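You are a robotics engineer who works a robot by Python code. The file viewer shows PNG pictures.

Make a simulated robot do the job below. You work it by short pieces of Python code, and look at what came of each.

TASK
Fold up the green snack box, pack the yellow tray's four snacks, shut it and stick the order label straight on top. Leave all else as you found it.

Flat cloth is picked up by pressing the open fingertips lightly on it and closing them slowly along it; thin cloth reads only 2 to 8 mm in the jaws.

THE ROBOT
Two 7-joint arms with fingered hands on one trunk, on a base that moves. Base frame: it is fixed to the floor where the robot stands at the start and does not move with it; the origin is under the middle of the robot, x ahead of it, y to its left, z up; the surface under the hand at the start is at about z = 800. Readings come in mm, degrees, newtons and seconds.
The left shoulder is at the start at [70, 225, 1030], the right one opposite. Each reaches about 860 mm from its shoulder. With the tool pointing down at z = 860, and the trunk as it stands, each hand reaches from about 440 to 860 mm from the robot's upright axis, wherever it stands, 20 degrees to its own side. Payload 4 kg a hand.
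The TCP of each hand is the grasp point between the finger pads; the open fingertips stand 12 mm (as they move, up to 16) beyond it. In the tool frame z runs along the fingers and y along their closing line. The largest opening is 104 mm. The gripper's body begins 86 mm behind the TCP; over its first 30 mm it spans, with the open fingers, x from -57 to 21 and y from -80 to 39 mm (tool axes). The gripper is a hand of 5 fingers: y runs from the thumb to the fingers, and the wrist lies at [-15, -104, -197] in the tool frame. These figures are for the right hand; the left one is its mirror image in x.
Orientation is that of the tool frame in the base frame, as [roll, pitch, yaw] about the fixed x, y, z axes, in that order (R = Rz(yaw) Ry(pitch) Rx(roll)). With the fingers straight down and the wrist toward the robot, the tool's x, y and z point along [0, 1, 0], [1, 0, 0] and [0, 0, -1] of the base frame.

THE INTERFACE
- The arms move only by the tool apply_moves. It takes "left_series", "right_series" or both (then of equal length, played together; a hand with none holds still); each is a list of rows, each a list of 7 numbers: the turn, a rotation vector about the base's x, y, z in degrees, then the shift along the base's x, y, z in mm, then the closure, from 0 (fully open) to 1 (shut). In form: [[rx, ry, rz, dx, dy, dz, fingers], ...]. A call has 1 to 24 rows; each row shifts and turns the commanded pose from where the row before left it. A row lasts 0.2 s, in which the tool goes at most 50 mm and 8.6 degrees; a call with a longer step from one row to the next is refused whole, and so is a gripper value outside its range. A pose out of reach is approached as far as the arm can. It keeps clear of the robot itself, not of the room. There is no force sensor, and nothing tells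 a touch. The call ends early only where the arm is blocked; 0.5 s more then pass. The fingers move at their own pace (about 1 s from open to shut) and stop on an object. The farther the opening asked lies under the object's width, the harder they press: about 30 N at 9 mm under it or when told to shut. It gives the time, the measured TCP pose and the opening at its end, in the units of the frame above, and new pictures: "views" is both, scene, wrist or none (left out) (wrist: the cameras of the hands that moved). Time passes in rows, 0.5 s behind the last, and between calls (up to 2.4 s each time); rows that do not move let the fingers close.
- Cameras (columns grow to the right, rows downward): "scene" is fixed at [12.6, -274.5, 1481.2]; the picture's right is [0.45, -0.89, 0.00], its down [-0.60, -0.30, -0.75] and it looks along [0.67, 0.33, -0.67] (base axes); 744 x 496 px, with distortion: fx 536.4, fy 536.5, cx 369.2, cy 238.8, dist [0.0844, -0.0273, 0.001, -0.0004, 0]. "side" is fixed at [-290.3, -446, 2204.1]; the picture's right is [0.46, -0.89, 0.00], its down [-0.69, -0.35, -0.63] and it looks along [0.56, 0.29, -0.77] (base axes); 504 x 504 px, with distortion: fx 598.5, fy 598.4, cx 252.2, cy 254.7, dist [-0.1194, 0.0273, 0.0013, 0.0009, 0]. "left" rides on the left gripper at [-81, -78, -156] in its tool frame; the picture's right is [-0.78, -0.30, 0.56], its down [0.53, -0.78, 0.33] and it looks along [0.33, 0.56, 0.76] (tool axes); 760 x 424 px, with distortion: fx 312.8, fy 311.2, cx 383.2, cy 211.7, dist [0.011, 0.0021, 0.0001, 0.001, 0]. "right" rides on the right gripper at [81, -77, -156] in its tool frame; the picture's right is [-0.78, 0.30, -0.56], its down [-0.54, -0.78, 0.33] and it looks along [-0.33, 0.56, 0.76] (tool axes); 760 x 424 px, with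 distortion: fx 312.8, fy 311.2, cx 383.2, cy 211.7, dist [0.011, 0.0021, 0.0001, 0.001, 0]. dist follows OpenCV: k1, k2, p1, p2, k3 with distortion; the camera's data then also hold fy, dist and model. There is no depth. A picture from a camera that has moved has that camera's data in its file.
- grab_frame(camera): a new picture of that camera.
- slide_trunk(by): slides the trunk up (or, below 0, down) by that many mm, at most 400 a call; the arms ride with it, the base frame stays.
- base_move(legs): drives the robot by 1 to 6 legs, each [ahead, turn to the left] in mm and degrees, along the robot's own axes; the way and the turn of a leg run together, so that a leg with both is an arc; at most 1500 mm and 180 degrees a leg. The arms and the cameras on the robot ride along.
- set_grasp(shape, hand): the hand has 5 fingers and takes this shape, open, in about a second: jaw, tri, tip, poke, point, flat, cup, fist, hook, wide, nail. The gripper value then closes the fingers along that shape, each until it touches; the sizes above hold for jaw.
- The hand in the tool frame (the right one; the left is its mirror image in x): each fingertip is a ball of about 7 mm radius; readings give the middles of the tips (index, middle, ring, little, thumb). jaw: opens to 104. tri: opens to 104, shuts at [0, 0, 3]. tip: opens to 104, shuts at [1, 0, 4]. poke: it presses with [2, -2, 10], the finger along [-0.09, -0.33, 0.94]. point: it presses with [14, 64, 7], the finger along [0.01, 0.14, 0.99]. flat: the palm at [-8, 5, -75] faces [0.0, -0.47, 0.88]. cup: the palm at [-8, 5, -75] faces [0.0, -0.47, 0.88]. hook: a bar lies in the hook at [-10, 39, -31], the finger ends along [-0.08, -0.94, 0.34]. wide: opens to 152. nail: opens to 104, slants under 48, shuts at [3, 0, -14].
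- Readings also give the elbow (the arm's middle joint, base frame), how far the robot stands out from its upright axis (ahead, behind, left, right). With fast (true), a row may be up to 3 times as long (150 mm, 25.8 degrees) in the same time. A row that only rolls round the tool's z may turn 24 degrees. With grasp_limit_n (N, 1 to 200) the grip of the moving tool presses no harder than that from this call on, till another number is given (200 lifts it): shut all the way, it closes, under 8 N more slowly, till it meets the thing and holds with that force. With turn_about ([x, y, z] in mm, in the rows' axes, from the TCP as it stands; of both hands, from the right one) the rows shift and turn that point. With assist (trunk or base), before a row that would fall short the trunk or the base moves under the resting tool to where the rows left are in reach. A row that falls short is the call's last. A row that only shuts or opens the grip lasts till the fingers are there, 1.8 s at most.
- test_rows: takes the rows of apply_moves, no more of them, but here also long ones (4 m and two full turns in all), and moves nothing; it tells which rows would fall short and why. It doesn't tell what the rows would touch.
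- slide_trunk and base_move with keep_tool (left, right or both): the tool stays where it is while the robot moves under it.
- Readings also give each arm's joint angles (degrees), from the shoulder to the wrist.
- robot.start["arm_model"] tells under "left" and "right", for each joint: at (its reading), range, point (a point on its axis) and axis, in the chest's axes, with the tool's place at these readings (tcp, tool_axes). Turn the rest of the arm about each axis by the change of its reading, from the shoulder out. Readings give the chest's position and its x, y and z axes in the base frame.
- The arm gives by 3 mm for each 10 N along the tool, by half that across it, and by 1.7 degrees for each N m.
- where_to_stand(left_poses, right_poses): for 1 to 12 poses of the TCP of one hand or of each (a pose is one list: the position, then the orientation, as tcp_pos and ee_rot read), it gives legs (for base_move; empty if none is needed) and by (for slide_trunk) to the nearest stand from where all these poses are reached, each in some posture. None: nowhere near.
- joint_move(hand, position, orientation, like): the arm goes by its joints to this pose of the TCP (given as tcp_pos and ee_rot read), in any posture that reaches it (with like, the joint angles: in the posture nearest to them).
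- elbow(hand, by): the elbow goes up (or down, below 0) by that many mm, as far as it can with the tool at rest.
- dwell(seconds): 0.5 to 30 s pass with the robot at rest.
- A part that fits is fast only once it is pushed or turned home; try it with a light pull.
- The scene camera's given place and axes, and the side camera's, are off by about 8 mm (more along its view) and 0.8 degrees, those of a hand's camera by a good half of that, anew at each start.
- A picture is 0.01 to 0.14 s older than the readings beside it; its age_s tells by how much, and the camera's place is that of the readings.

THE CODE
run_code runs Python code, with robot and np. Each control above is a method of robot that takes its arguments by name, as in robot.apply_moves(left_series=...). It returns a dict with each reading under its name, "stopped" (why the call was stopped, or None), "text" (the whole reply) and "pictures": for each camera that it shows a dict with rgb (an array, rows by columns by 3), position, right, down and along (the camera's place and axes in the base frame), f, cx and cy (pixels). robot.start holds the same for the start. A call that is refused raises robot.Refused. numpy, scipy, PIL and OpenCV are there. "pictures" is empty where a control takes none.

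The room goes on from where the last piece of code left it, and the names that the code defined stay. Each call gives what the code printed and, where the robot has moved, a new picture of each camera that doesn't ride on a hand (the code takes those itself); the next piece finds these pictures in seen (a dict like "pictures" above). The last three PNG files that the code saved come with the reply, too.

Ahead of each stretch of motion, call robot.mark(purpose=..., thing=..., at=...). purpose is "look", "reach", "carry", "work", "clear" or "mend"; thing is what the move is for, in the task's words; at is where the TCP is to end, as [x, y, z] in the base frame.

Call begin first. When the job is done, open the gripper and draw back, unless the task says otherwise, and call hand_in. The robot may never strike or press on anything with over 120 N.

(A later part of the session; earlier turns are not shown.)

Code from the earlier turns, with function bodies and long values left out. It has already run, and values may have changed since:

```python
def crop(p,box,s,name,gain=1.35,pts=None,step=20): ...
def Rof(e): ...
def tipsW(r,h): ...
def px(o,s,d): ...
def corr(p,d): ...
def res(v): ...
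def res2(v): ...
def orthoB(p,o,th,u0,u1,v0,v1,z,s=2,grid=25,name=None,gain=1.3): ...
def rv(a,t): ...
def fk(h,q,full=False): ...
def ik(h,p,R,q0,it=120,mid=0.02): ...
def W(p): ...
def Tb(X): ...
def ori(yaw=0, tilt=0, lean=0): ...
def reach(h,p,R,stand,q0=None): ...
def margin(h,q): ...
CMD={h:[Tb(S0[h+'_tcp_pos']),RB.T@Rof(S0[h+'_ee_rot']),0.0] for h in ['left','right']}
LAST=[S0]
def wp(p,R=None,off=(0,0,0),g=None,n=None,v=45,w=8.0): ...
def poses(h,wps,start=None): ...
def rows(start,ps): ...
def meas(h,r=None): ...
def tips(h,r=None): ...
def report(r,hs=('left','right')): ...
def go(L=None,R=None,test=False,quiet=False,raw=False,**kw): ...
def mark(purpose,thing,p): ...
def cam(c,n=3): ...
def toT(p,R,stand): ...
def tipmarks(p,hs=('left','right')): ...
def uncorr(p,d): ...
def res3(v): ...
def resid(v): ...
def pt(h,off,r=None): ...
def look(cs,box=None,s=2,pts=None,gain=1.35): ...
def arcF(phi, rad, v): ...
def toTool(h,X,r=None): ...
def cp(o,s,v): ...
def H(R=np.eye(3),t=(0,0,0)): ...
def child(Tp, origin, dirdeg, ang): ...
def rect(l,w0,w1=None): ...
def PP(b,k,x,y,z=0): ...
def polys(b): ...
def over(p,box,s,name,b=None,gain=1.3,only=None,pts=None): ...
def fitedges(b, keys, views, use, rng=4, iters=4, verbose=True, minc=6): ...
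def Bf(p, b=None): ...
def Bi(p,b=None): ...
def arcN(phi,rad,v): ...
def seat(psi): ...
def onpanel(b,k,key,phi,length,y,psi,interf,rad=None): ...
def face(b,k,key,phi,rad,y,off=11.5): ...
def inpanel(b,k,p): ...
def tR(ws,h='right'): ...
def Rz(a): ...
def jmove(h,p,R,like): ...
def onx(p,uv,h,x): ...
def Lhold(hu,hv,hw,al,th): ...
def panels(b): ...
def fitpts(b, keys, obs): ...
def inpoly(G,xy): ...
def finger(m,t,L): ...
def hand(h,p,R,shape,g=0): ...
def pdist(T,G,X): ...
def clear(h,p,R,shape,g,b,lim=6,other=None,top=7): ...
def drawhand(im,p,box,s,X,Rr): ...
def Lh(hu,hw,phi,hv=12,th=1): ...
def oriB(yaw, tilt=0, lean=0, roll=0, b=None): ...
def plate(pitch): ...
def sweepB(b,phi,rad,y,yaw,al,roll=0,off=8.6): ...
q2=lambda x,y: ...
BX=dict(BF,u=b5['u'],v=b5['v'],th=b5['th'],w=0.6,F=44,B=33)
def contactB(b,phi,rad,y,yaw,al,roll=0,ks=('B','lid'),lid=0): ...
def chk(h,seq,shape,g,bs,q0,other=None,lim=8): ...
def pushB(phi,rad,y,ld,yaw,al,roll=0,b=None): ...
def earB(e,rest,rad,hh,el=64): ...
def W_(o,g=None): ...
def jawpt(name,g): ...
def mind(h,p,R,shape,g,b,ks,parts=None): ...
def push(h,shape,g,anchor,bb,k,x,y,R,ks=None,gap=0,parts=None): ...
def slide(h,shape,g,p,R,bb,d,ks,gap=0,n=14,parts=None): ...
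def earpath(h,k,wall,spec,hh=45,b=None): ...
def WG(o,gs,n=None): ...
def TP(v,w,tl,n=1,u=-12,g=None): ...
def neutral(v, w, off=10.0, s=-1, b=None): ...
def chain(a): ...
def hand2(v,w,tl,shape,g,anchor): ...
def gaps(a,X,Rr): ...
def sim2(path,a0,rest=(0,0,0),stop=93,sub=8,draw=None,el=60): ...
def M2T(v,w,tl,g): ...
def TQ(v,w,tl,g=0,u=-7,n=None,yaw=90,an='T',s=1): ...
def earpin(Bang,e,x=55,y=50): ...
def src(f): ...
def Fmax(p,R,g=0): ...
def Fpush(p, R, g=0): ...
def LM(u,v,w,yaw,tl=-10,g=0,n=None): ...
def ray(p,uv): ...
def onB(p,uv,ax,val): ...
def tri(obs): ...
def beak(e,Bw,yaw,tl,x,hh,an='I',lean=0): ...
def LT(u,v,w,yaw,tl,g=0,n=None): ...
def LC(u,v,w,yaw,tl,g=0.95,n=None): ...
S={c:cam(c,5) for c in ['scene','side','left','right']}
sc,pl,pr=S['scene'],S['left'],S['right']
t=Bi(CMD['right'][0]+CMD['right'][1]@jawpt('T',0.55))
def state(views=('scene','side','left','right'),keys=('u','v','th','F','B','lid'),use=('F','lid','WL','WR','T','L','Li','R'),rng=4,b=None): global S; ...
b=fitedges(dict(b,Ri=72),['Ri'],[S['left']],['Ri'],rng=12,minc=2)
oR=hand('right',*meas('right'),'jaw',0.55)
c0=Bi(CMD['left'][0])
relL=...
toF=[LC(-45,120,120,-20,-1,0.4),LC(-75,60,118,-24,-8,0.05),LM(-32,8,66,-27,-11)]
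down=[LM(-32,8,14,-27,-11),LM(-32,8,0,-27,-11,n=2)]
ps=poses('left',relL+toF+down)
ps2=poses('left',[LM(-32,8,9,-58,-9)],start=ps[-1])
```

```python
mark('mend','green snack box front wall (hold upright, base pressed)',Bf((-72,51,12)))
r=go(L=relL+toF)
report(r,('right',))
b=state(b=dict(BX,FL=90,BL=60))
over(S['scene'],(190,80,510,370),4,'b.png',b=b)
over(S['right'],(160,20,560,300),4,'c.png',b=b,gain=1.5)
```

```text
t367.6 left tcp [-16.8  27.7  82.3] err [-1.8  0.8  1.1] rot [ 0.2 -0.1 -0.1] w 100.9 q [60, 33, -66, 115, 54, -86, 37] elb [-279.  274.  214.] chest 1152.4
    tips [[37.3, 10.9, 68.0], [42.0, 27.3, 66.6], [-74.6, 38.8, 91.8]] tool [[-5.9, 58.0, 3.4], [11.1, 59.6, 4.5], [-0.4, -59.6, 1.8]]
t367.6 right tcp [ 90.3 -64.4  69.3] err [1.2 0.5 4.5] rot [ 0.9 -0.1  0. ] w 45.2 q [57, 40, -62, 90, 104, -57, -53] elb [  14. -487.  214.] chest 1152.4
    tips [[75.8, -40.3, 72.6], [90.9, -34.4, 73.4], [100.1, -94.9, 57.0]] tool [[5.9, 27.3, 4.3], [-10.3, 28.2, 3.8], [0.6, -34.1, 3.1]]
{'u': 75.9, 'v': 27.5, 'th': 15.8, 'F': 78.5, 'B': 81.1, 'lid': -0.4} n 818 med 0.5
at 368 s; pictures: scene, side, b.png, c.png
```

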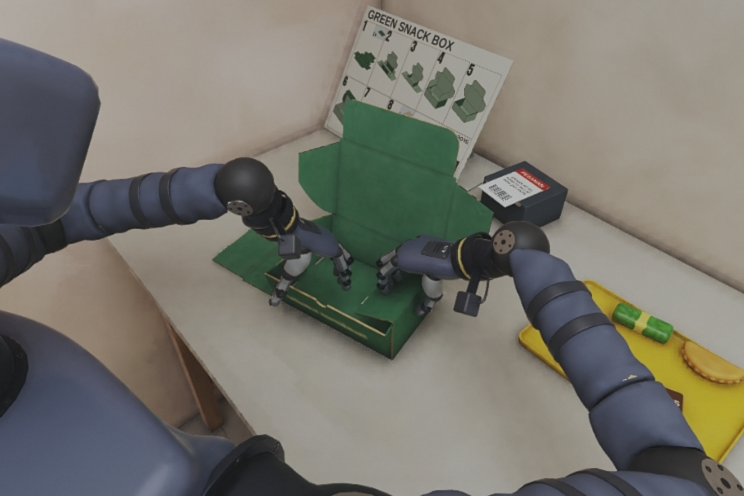

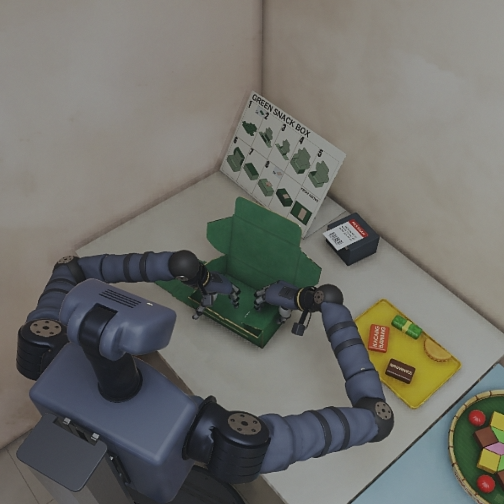

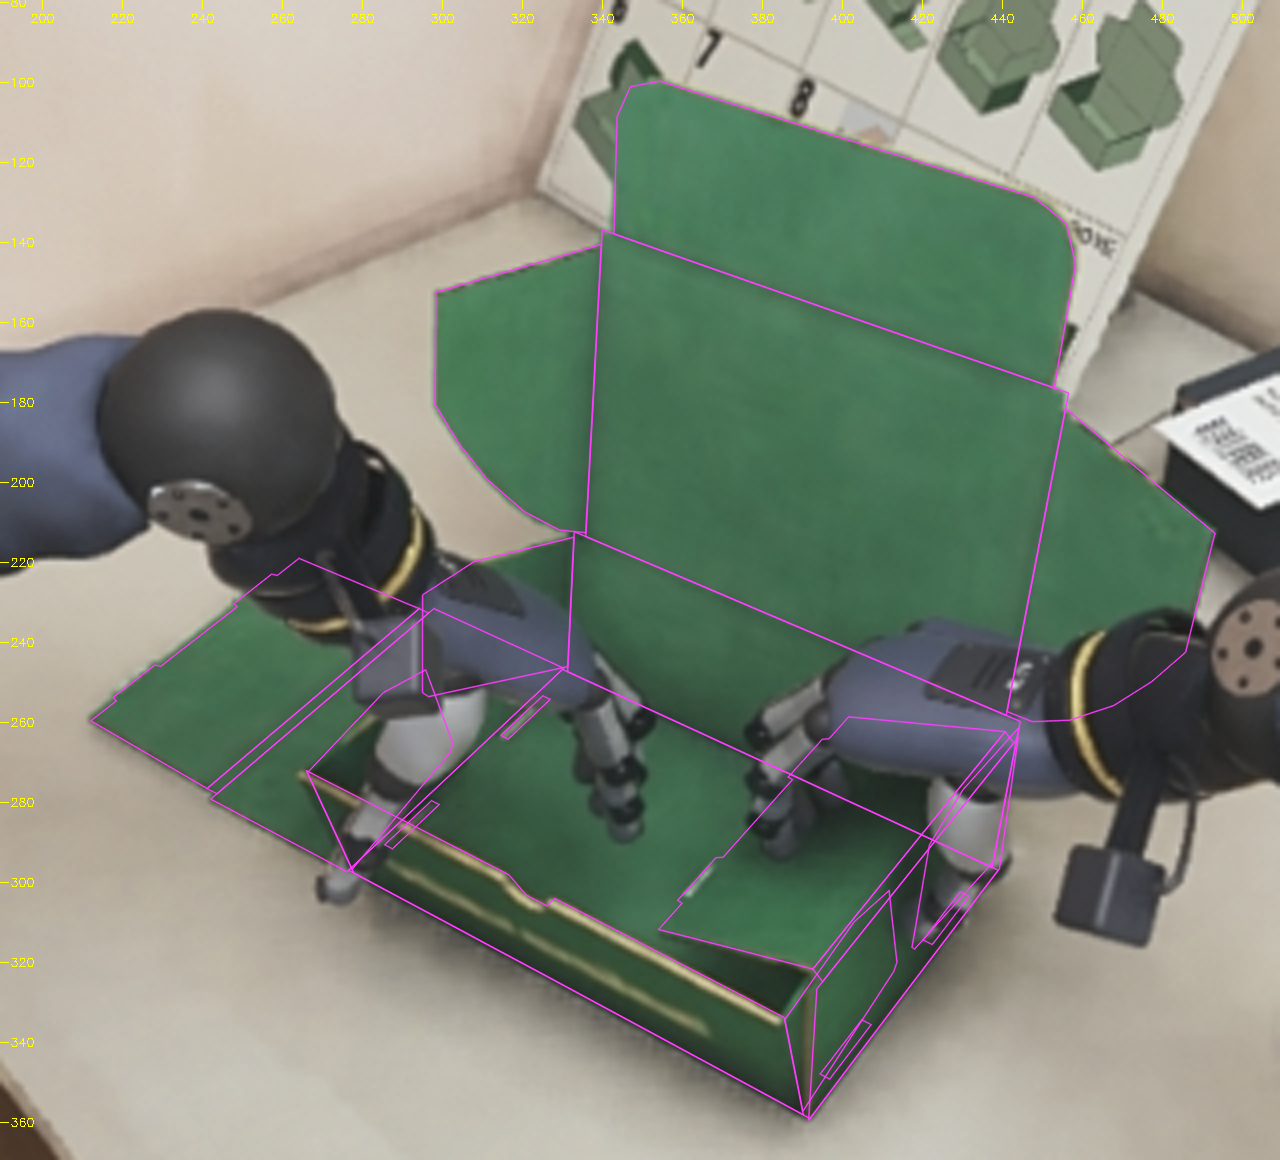

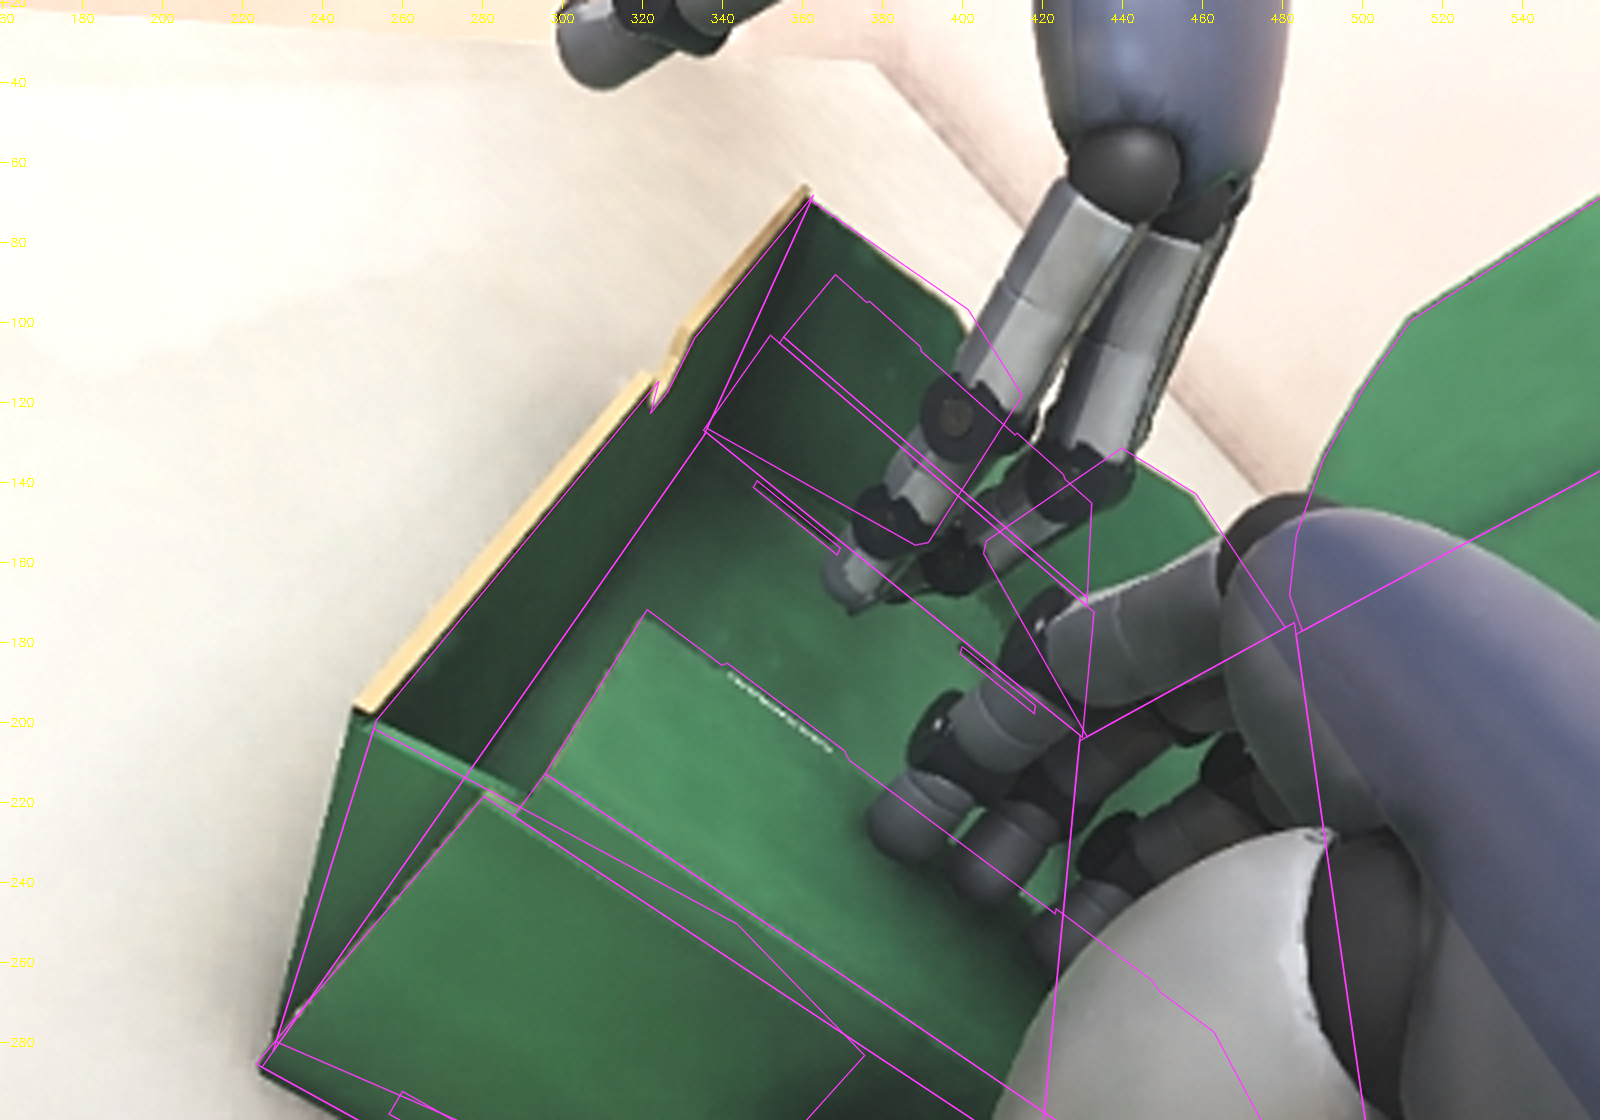

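```python
BX.update(FL=93,BL=60,B=81.1)
t=Bi(CMD['right'][0]+CMD['right'][1]@jawpt('T',0.55)); print(t)
Lw=[LM(-32,8,14,-30,-11,n=2),LM(-32,8,0,-33,-11,n=2),LM(-32,8,-1,-57,-11,n=4)]
Rw=[wp(CMD['right'][0],None,n=3),TQ(t[1]-1,t[2]+1,18,0.55,u=t[0],yaw=92,n=2)]
r=go(L=Lw,R=Rw)
print(Bi(tips('right')).round(1))
b=state(b=dict(BX,F=87))
over(S['scene'],(190,80,510,370),4,'b.png',b=b)
over(S['right'],(160,20,560,300),4,'c.png',b=b,gain=1.5)
```

```text
[ -11.26912926 -121.90832042   54.310548  ]
t369.7 left tcp [-5.7 54.7 22.8] err [ 1.4 -1.3  8.6] rot [-0.8 -1.8 -0. ] w 101.4 q [57, 37, -68, 104, 67, -69, -5] elb [-310.  283.  208.] chest 1152.3
    tips [[33.2, 13.0, 10.2], [45.5, 24.8, 9.0], [-49.6, 93.0, 30.7]] tool [[-5.9, 58.0, 3.4], [11.1, 59.6, 4.5], [0.0, -58.8, 1.4]]
t369.7 right tcp [ 90.9 -69.1  68.4] err [ 0.9 -2.8  1. ] rot [ 0.1 -0.2 -0. ] w 44.1 q [55, 41, -61, 91, 106, -56, -54] elb [   9. -490.  210.] chest 1152.3
    tips [[76.9, -44.9, 72.7], [92.1, -39.3, 73.5], [100.3, -98.3, 55.1]] tool [[5.9, 27.3, 4.3], [-10.3, 28.2, 3.8], [0.0, -33.3, 3.2]]
[[ -19.1  -69.9   72.7]
 [  -2.9  -68.7   73.5]
 [  14.5  -75.4   75.4]
 [  30.3  -76.9   87.8]
 [ -11.1 -127.7   55.1]]
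{'u': 77.7, 'v': 27.2, 'th': 15.4, 'F': 84.1, 'B': 80.2, 'lid': 0.3} n 822 med 0.57
at 370 s; pictures: scene, side, b.png, c.png
```

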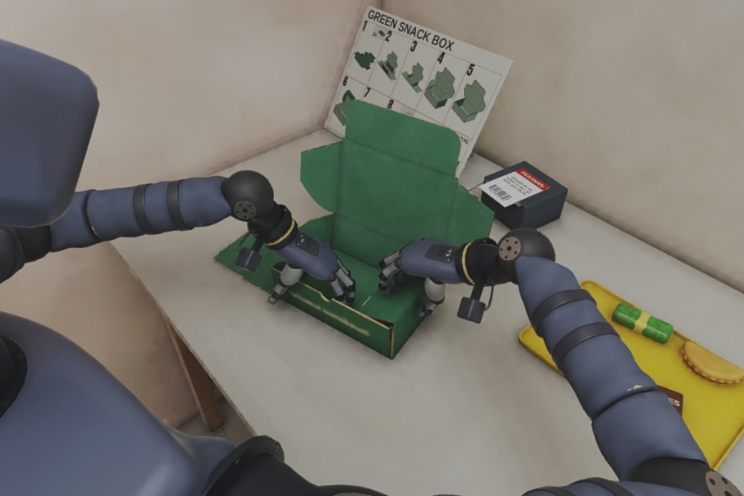

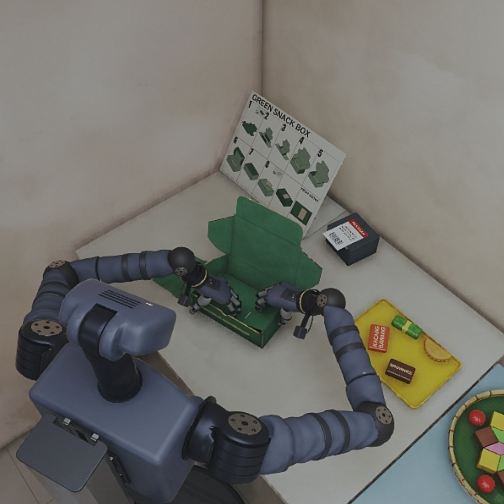

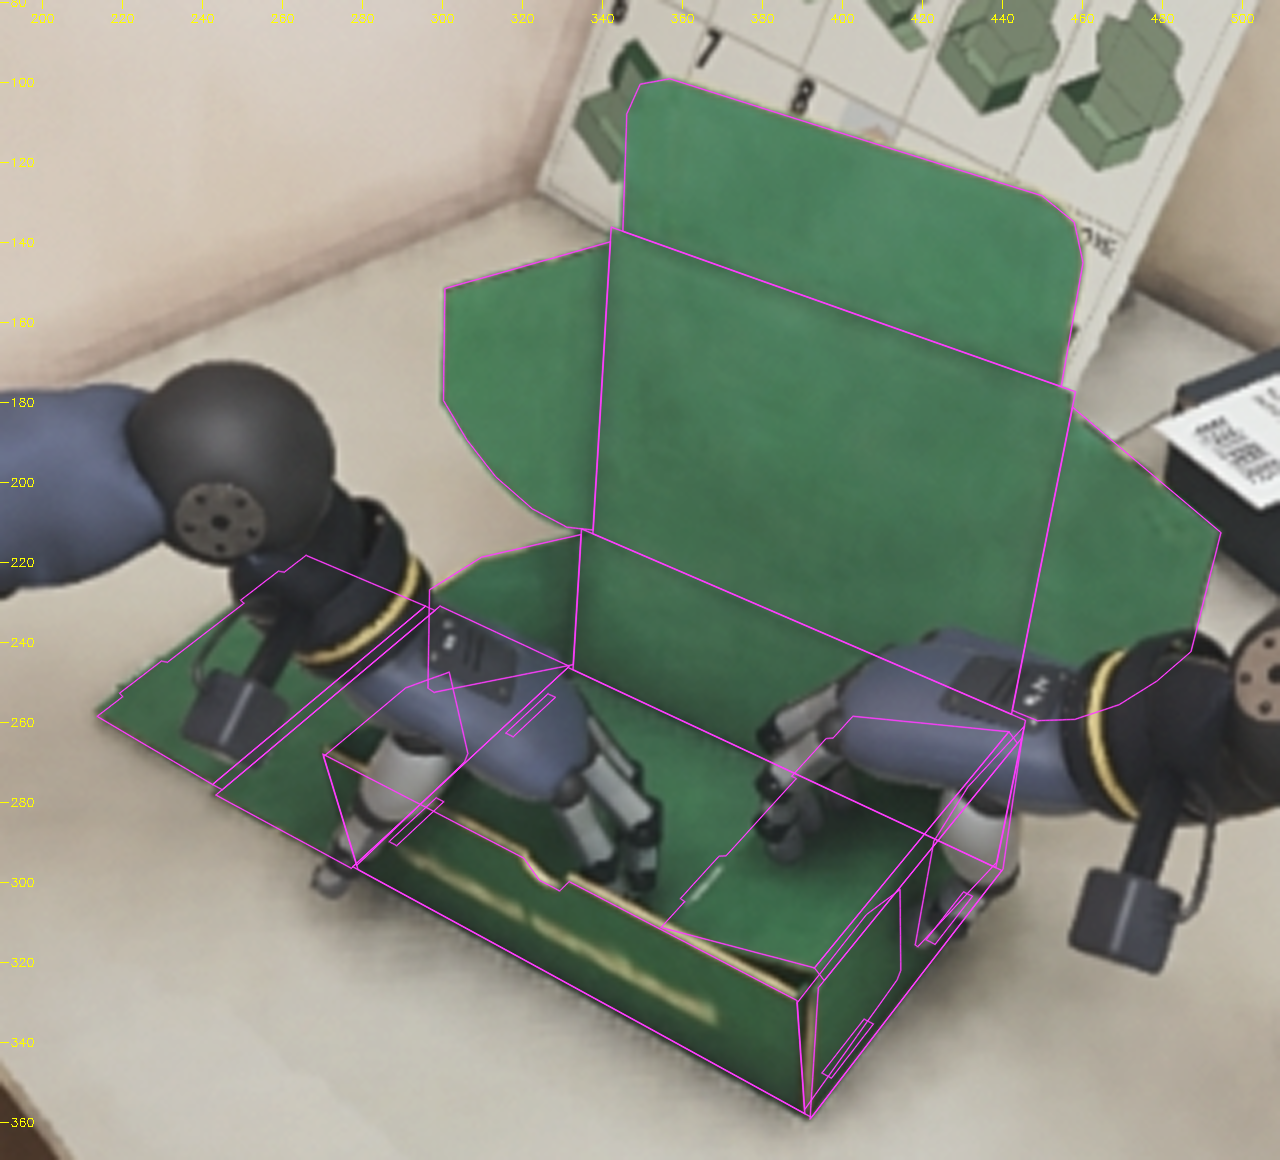

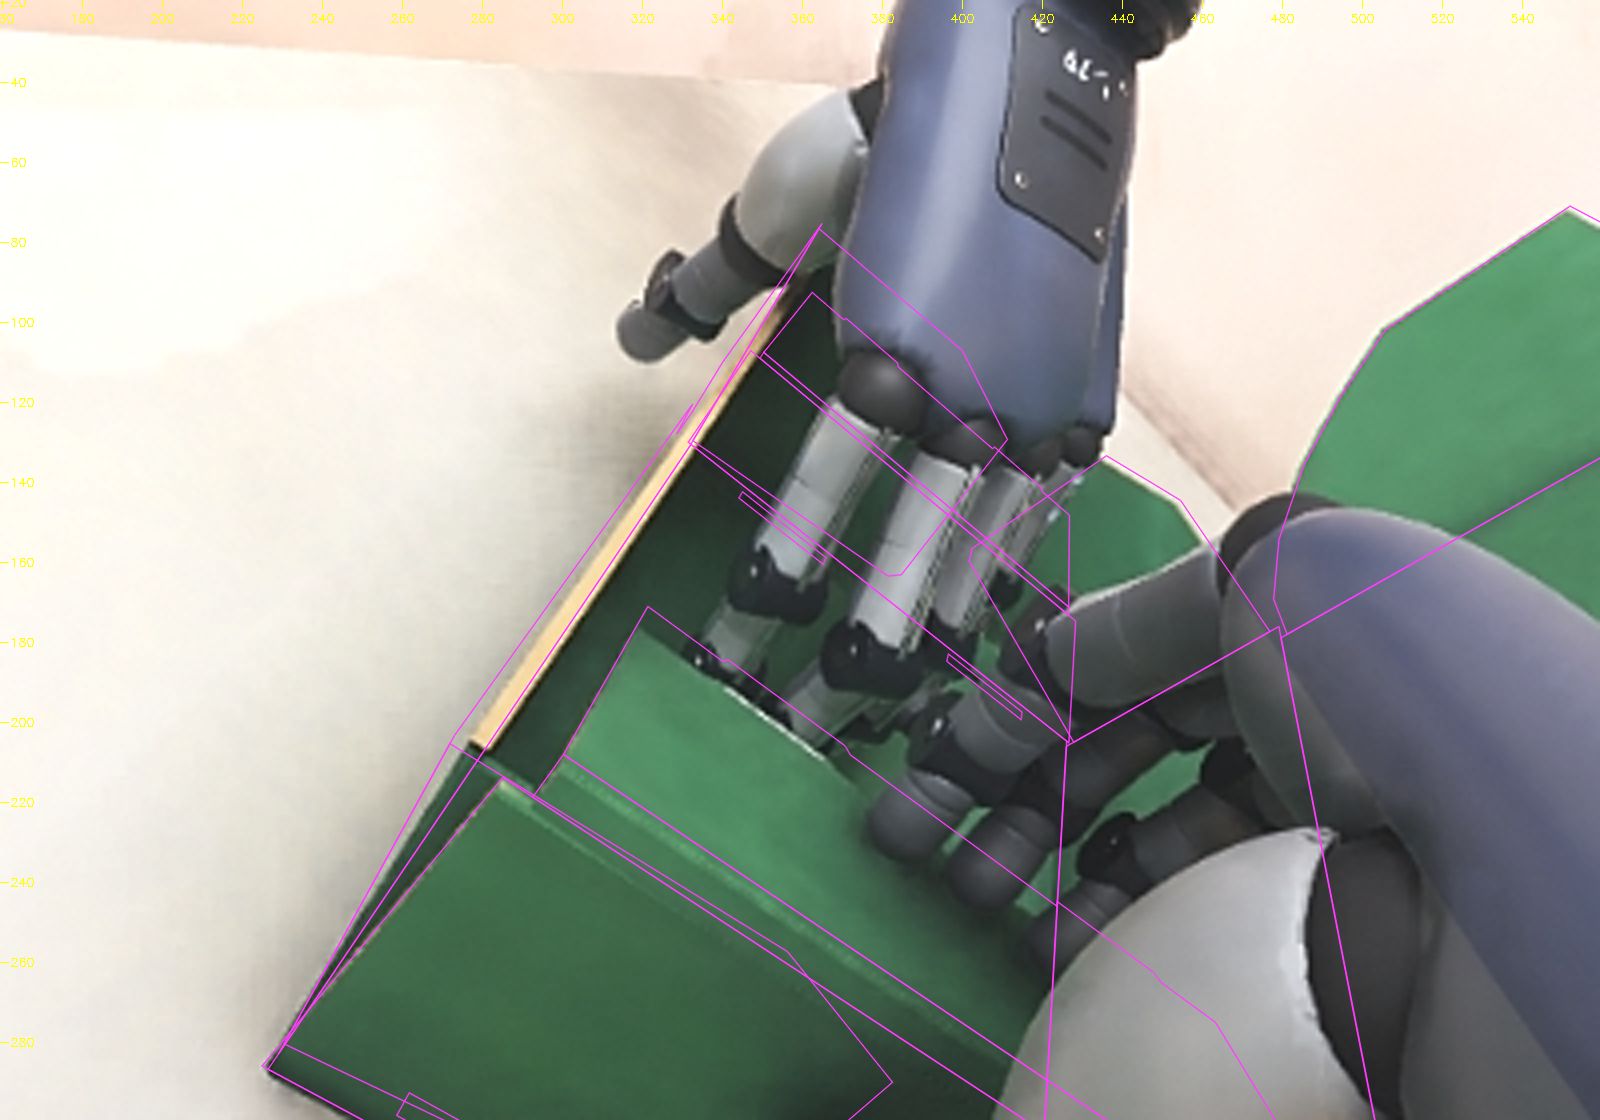

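```python
BX.update(u=77.5,v=27.2,th=15.5,F=87,B=80.5,lid=0)
t=Bi(CMD['right'][0]+CMD['right'][1]@jawpt('T',0.55)); print(t)
mark('work','green snack box right inner wall (roll over)',Bf((-8,-94,50)))
r=go(R=[TQ(-124.5,54,12,0.55,u=t[0],yaw=91,n=1),TQ(-125,53,6,0.55,u=t[0],yaw=90,n=1),TQ(-125.5,52,0,0.55,u=t[0],yaw=90,n=1)])
print(Bi(tips('right')).round(1)); report(r,('left',))
b=state(b=dict(BX,Ri=85),keys=('u','v','th','B'))
over(S['scene'],(190,80,510,370),4,'b.png',b=b)
over(S['right'],(160,60,560,340),4,'c.png',b=None,gain=1.5)
over(S['left'],(140,0,460,200),4,'a.png',b=None,gain=1.8)
```

```text
[ -11.7712555 -122.2327783   55.310548 ]
t370.8 right tcp [ 93.1 -67.   54.3] err [ 1.8 -0.2 -0.3] rot [ 0.1 -0.1 -0.4] w 48.1 q [64, 36, -70, 91, 90, -63, -36] elb [  31. -454.  236.] chest 1152.2
    tips [[79.3, -39.4, 50.5], [95.5, -32.4, 50.4], [101.8, -98.4, 51.4]] tool [[6.2, 30.2, 3.8], [-11.3, 32.8, 4.0], [-0.2, -32.6, 2.8]]
[[ -16.1  -64.7   50.5]
 [   1.4  -62.2   50.4]
 [  18.   -63.1   54.6]
 [  32.6  -61.7   66.4]
 [ -10.2 -127.5   51.4]]
t370.8 left tcp [-5.7 54.7 22.7] err [ 1.4 -1.3  8.5] rot [-0.9 -1.8  0.1] w 101.4 q [57, 37, -68, 104, 67, -68, -5] elb [-308.  280.  209.] chest 1152.2
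    tips [[33.3, 13.0, 10.2], [45.5, 24.9, 9.0], [-49.6, 93.0, 30.5]] tool [[-5.9, 58.0, 3.4], [11.1, 59.6, 4.5], [0.0, -58.8, 1.4]]
{'u': 78.5, 'v': 26.5, 'th': 15.4, 'B': 80.5} n 767 med 0.71
at 371 s; pictures: scene, side, b.png, c.png, a.png
```

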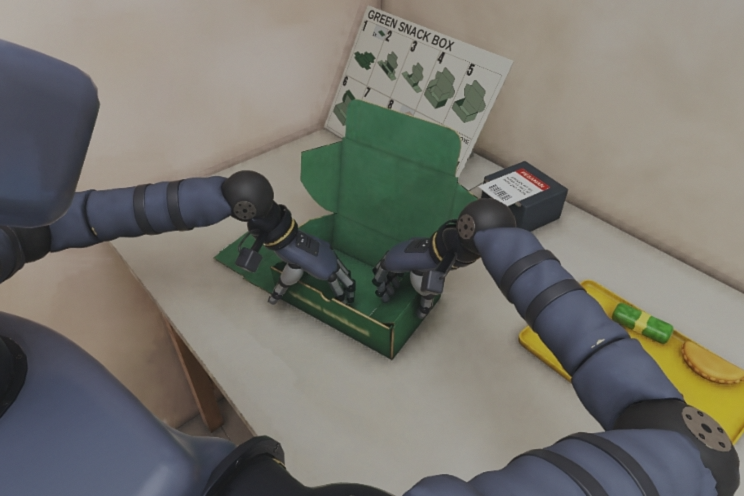

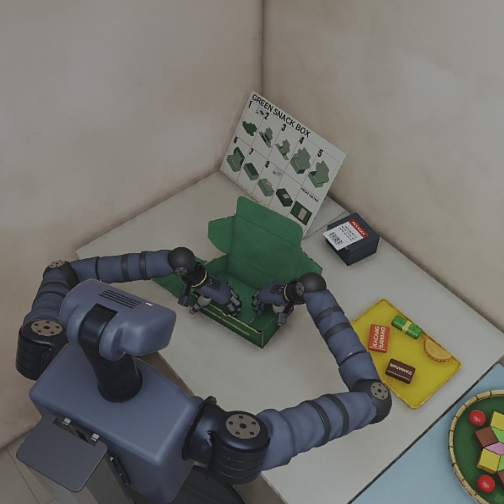

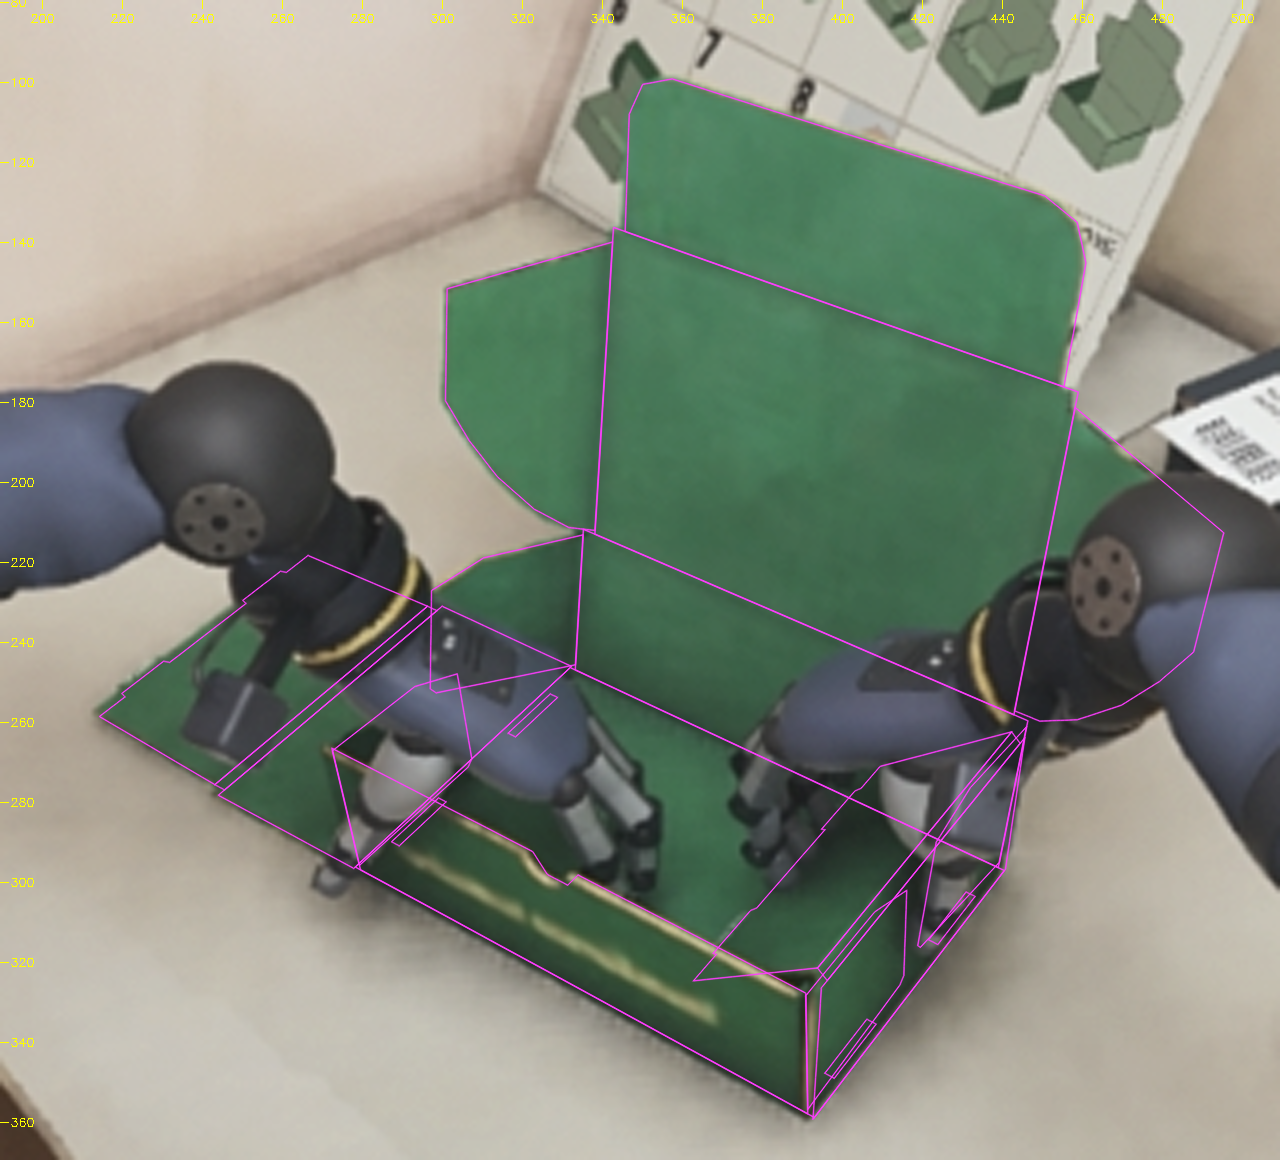

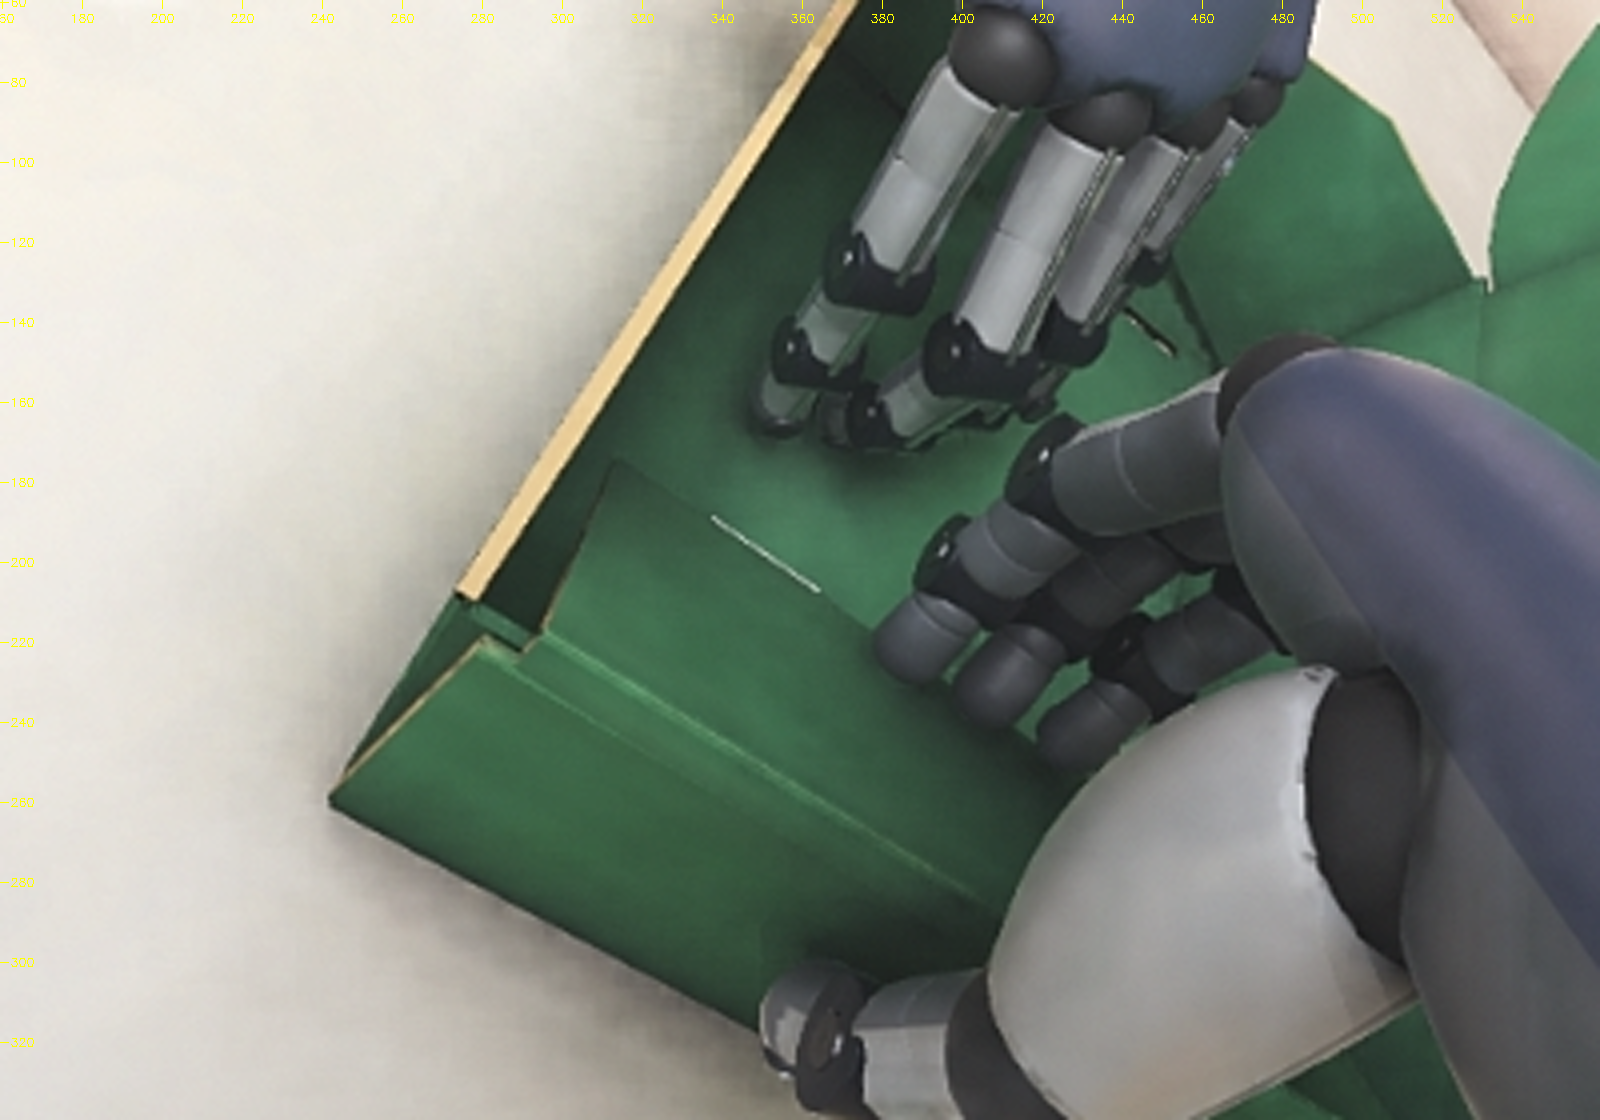

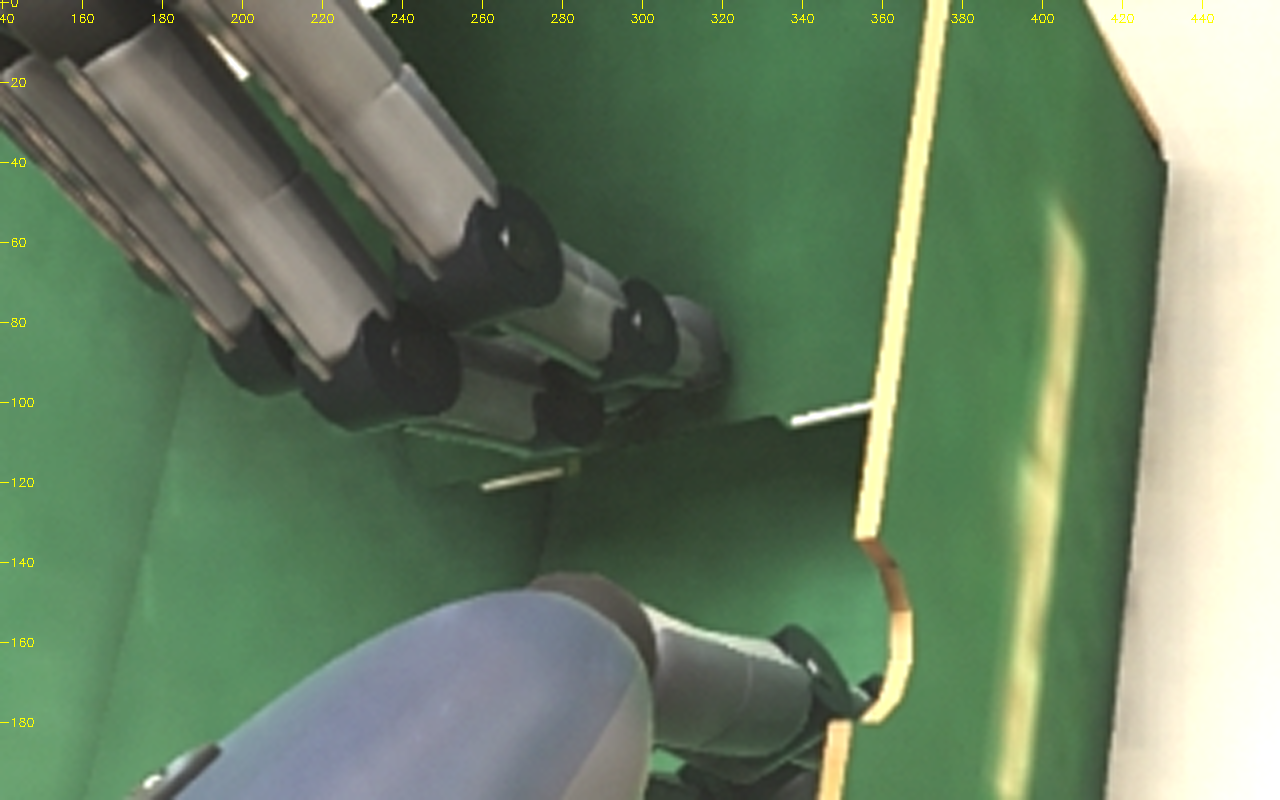

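```python
BX.update(u=78,v=26.8,th=15.45)
Rq=oriB(90,0); uq=Bi(CMD['right'][0])[0]; print(Bi(CMD['right'][0]))
mark('work','green snack box right inner wall (press against the ears)',Bf((uq,-114,34)))
r=go(R=[wp(Bf((uq,-101.5,47)),Rq,g=0.66,n=1),wp(Bf((uq,-108,40)),Rq,g=0.78,n=1),wp(Bf((uq,-113.5,35)),Rq,g=0.88,n=1),wp(Bf((uq,-114,34)),Rq,g=1.0,n=1)],grasp_limit_n=15)
print(Bi(tips('right')).round(1)); report(r,('left',))
b=state(b=dict(BX,Rs=85,Ri=90),keys=('u','v','th','B'))
over(S['scene'],(290,180,480,370),6,'b.png',b=None)
over(S['right'],(160,60,560,340),4,'c.png',b=None,gain=1.5)
over(S['left'],(140,0,460,200),4,'a.png',b=None,gain=2.2)
```

```text
[-12.06430965 -93.81649245  54.55      ]
t372.2 right tcp [ 94.2 -81.4  43.2] err [-2.5  4.9  9.2] rot [ 1.6 -0.4 -0.1] w 43.9 q [63, 39, -70, 92, 92, -60, -39] elb [  28. -470.  234.] chest 1151.5
    tips [[80.3, -52.0, 39.5], [96.1, -47.4, 39.5], [100.2, -104.1, 40.4]] tool [[5.7, 32.0, 4.4], [-10.7, 32.2, 4.6], [0.3, -23.5, 2.2]]
[[ -18.8  -76.6   39.5]
 [  -2.4  -76.4   39.5]
 [  14.9  -81.1   43.7]
 [  29.2  -82.3   56.4]
 [ -13.5 -132.1   40.4]]
t372.2 left tcp [-5.8 54.7 22.6] err [ 1.2 -1.2  8.4] rot [-1.1 -2.  -0.1] w 101.4 q [57, 37, -68, 103, 67, -68, -5] elb [-308.  280.  209.] chest 1151.5
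    tips [[33.0, 12.9, 10.3], [47.4, 21.4, 10.4], [-49.9, 93.7, 29.8]] tool [[-5.9, 58.0, 3.4], [10.0, 63.1, 2.7], [0.2, -59.3, 1.9]]
{'u': 78.9, 'v': 21.9, 'th': 14.3, 'B': 80.8} n 726 med 0.52
at 378 s; pictures: scene, side, b.png, c.png, a.png
```

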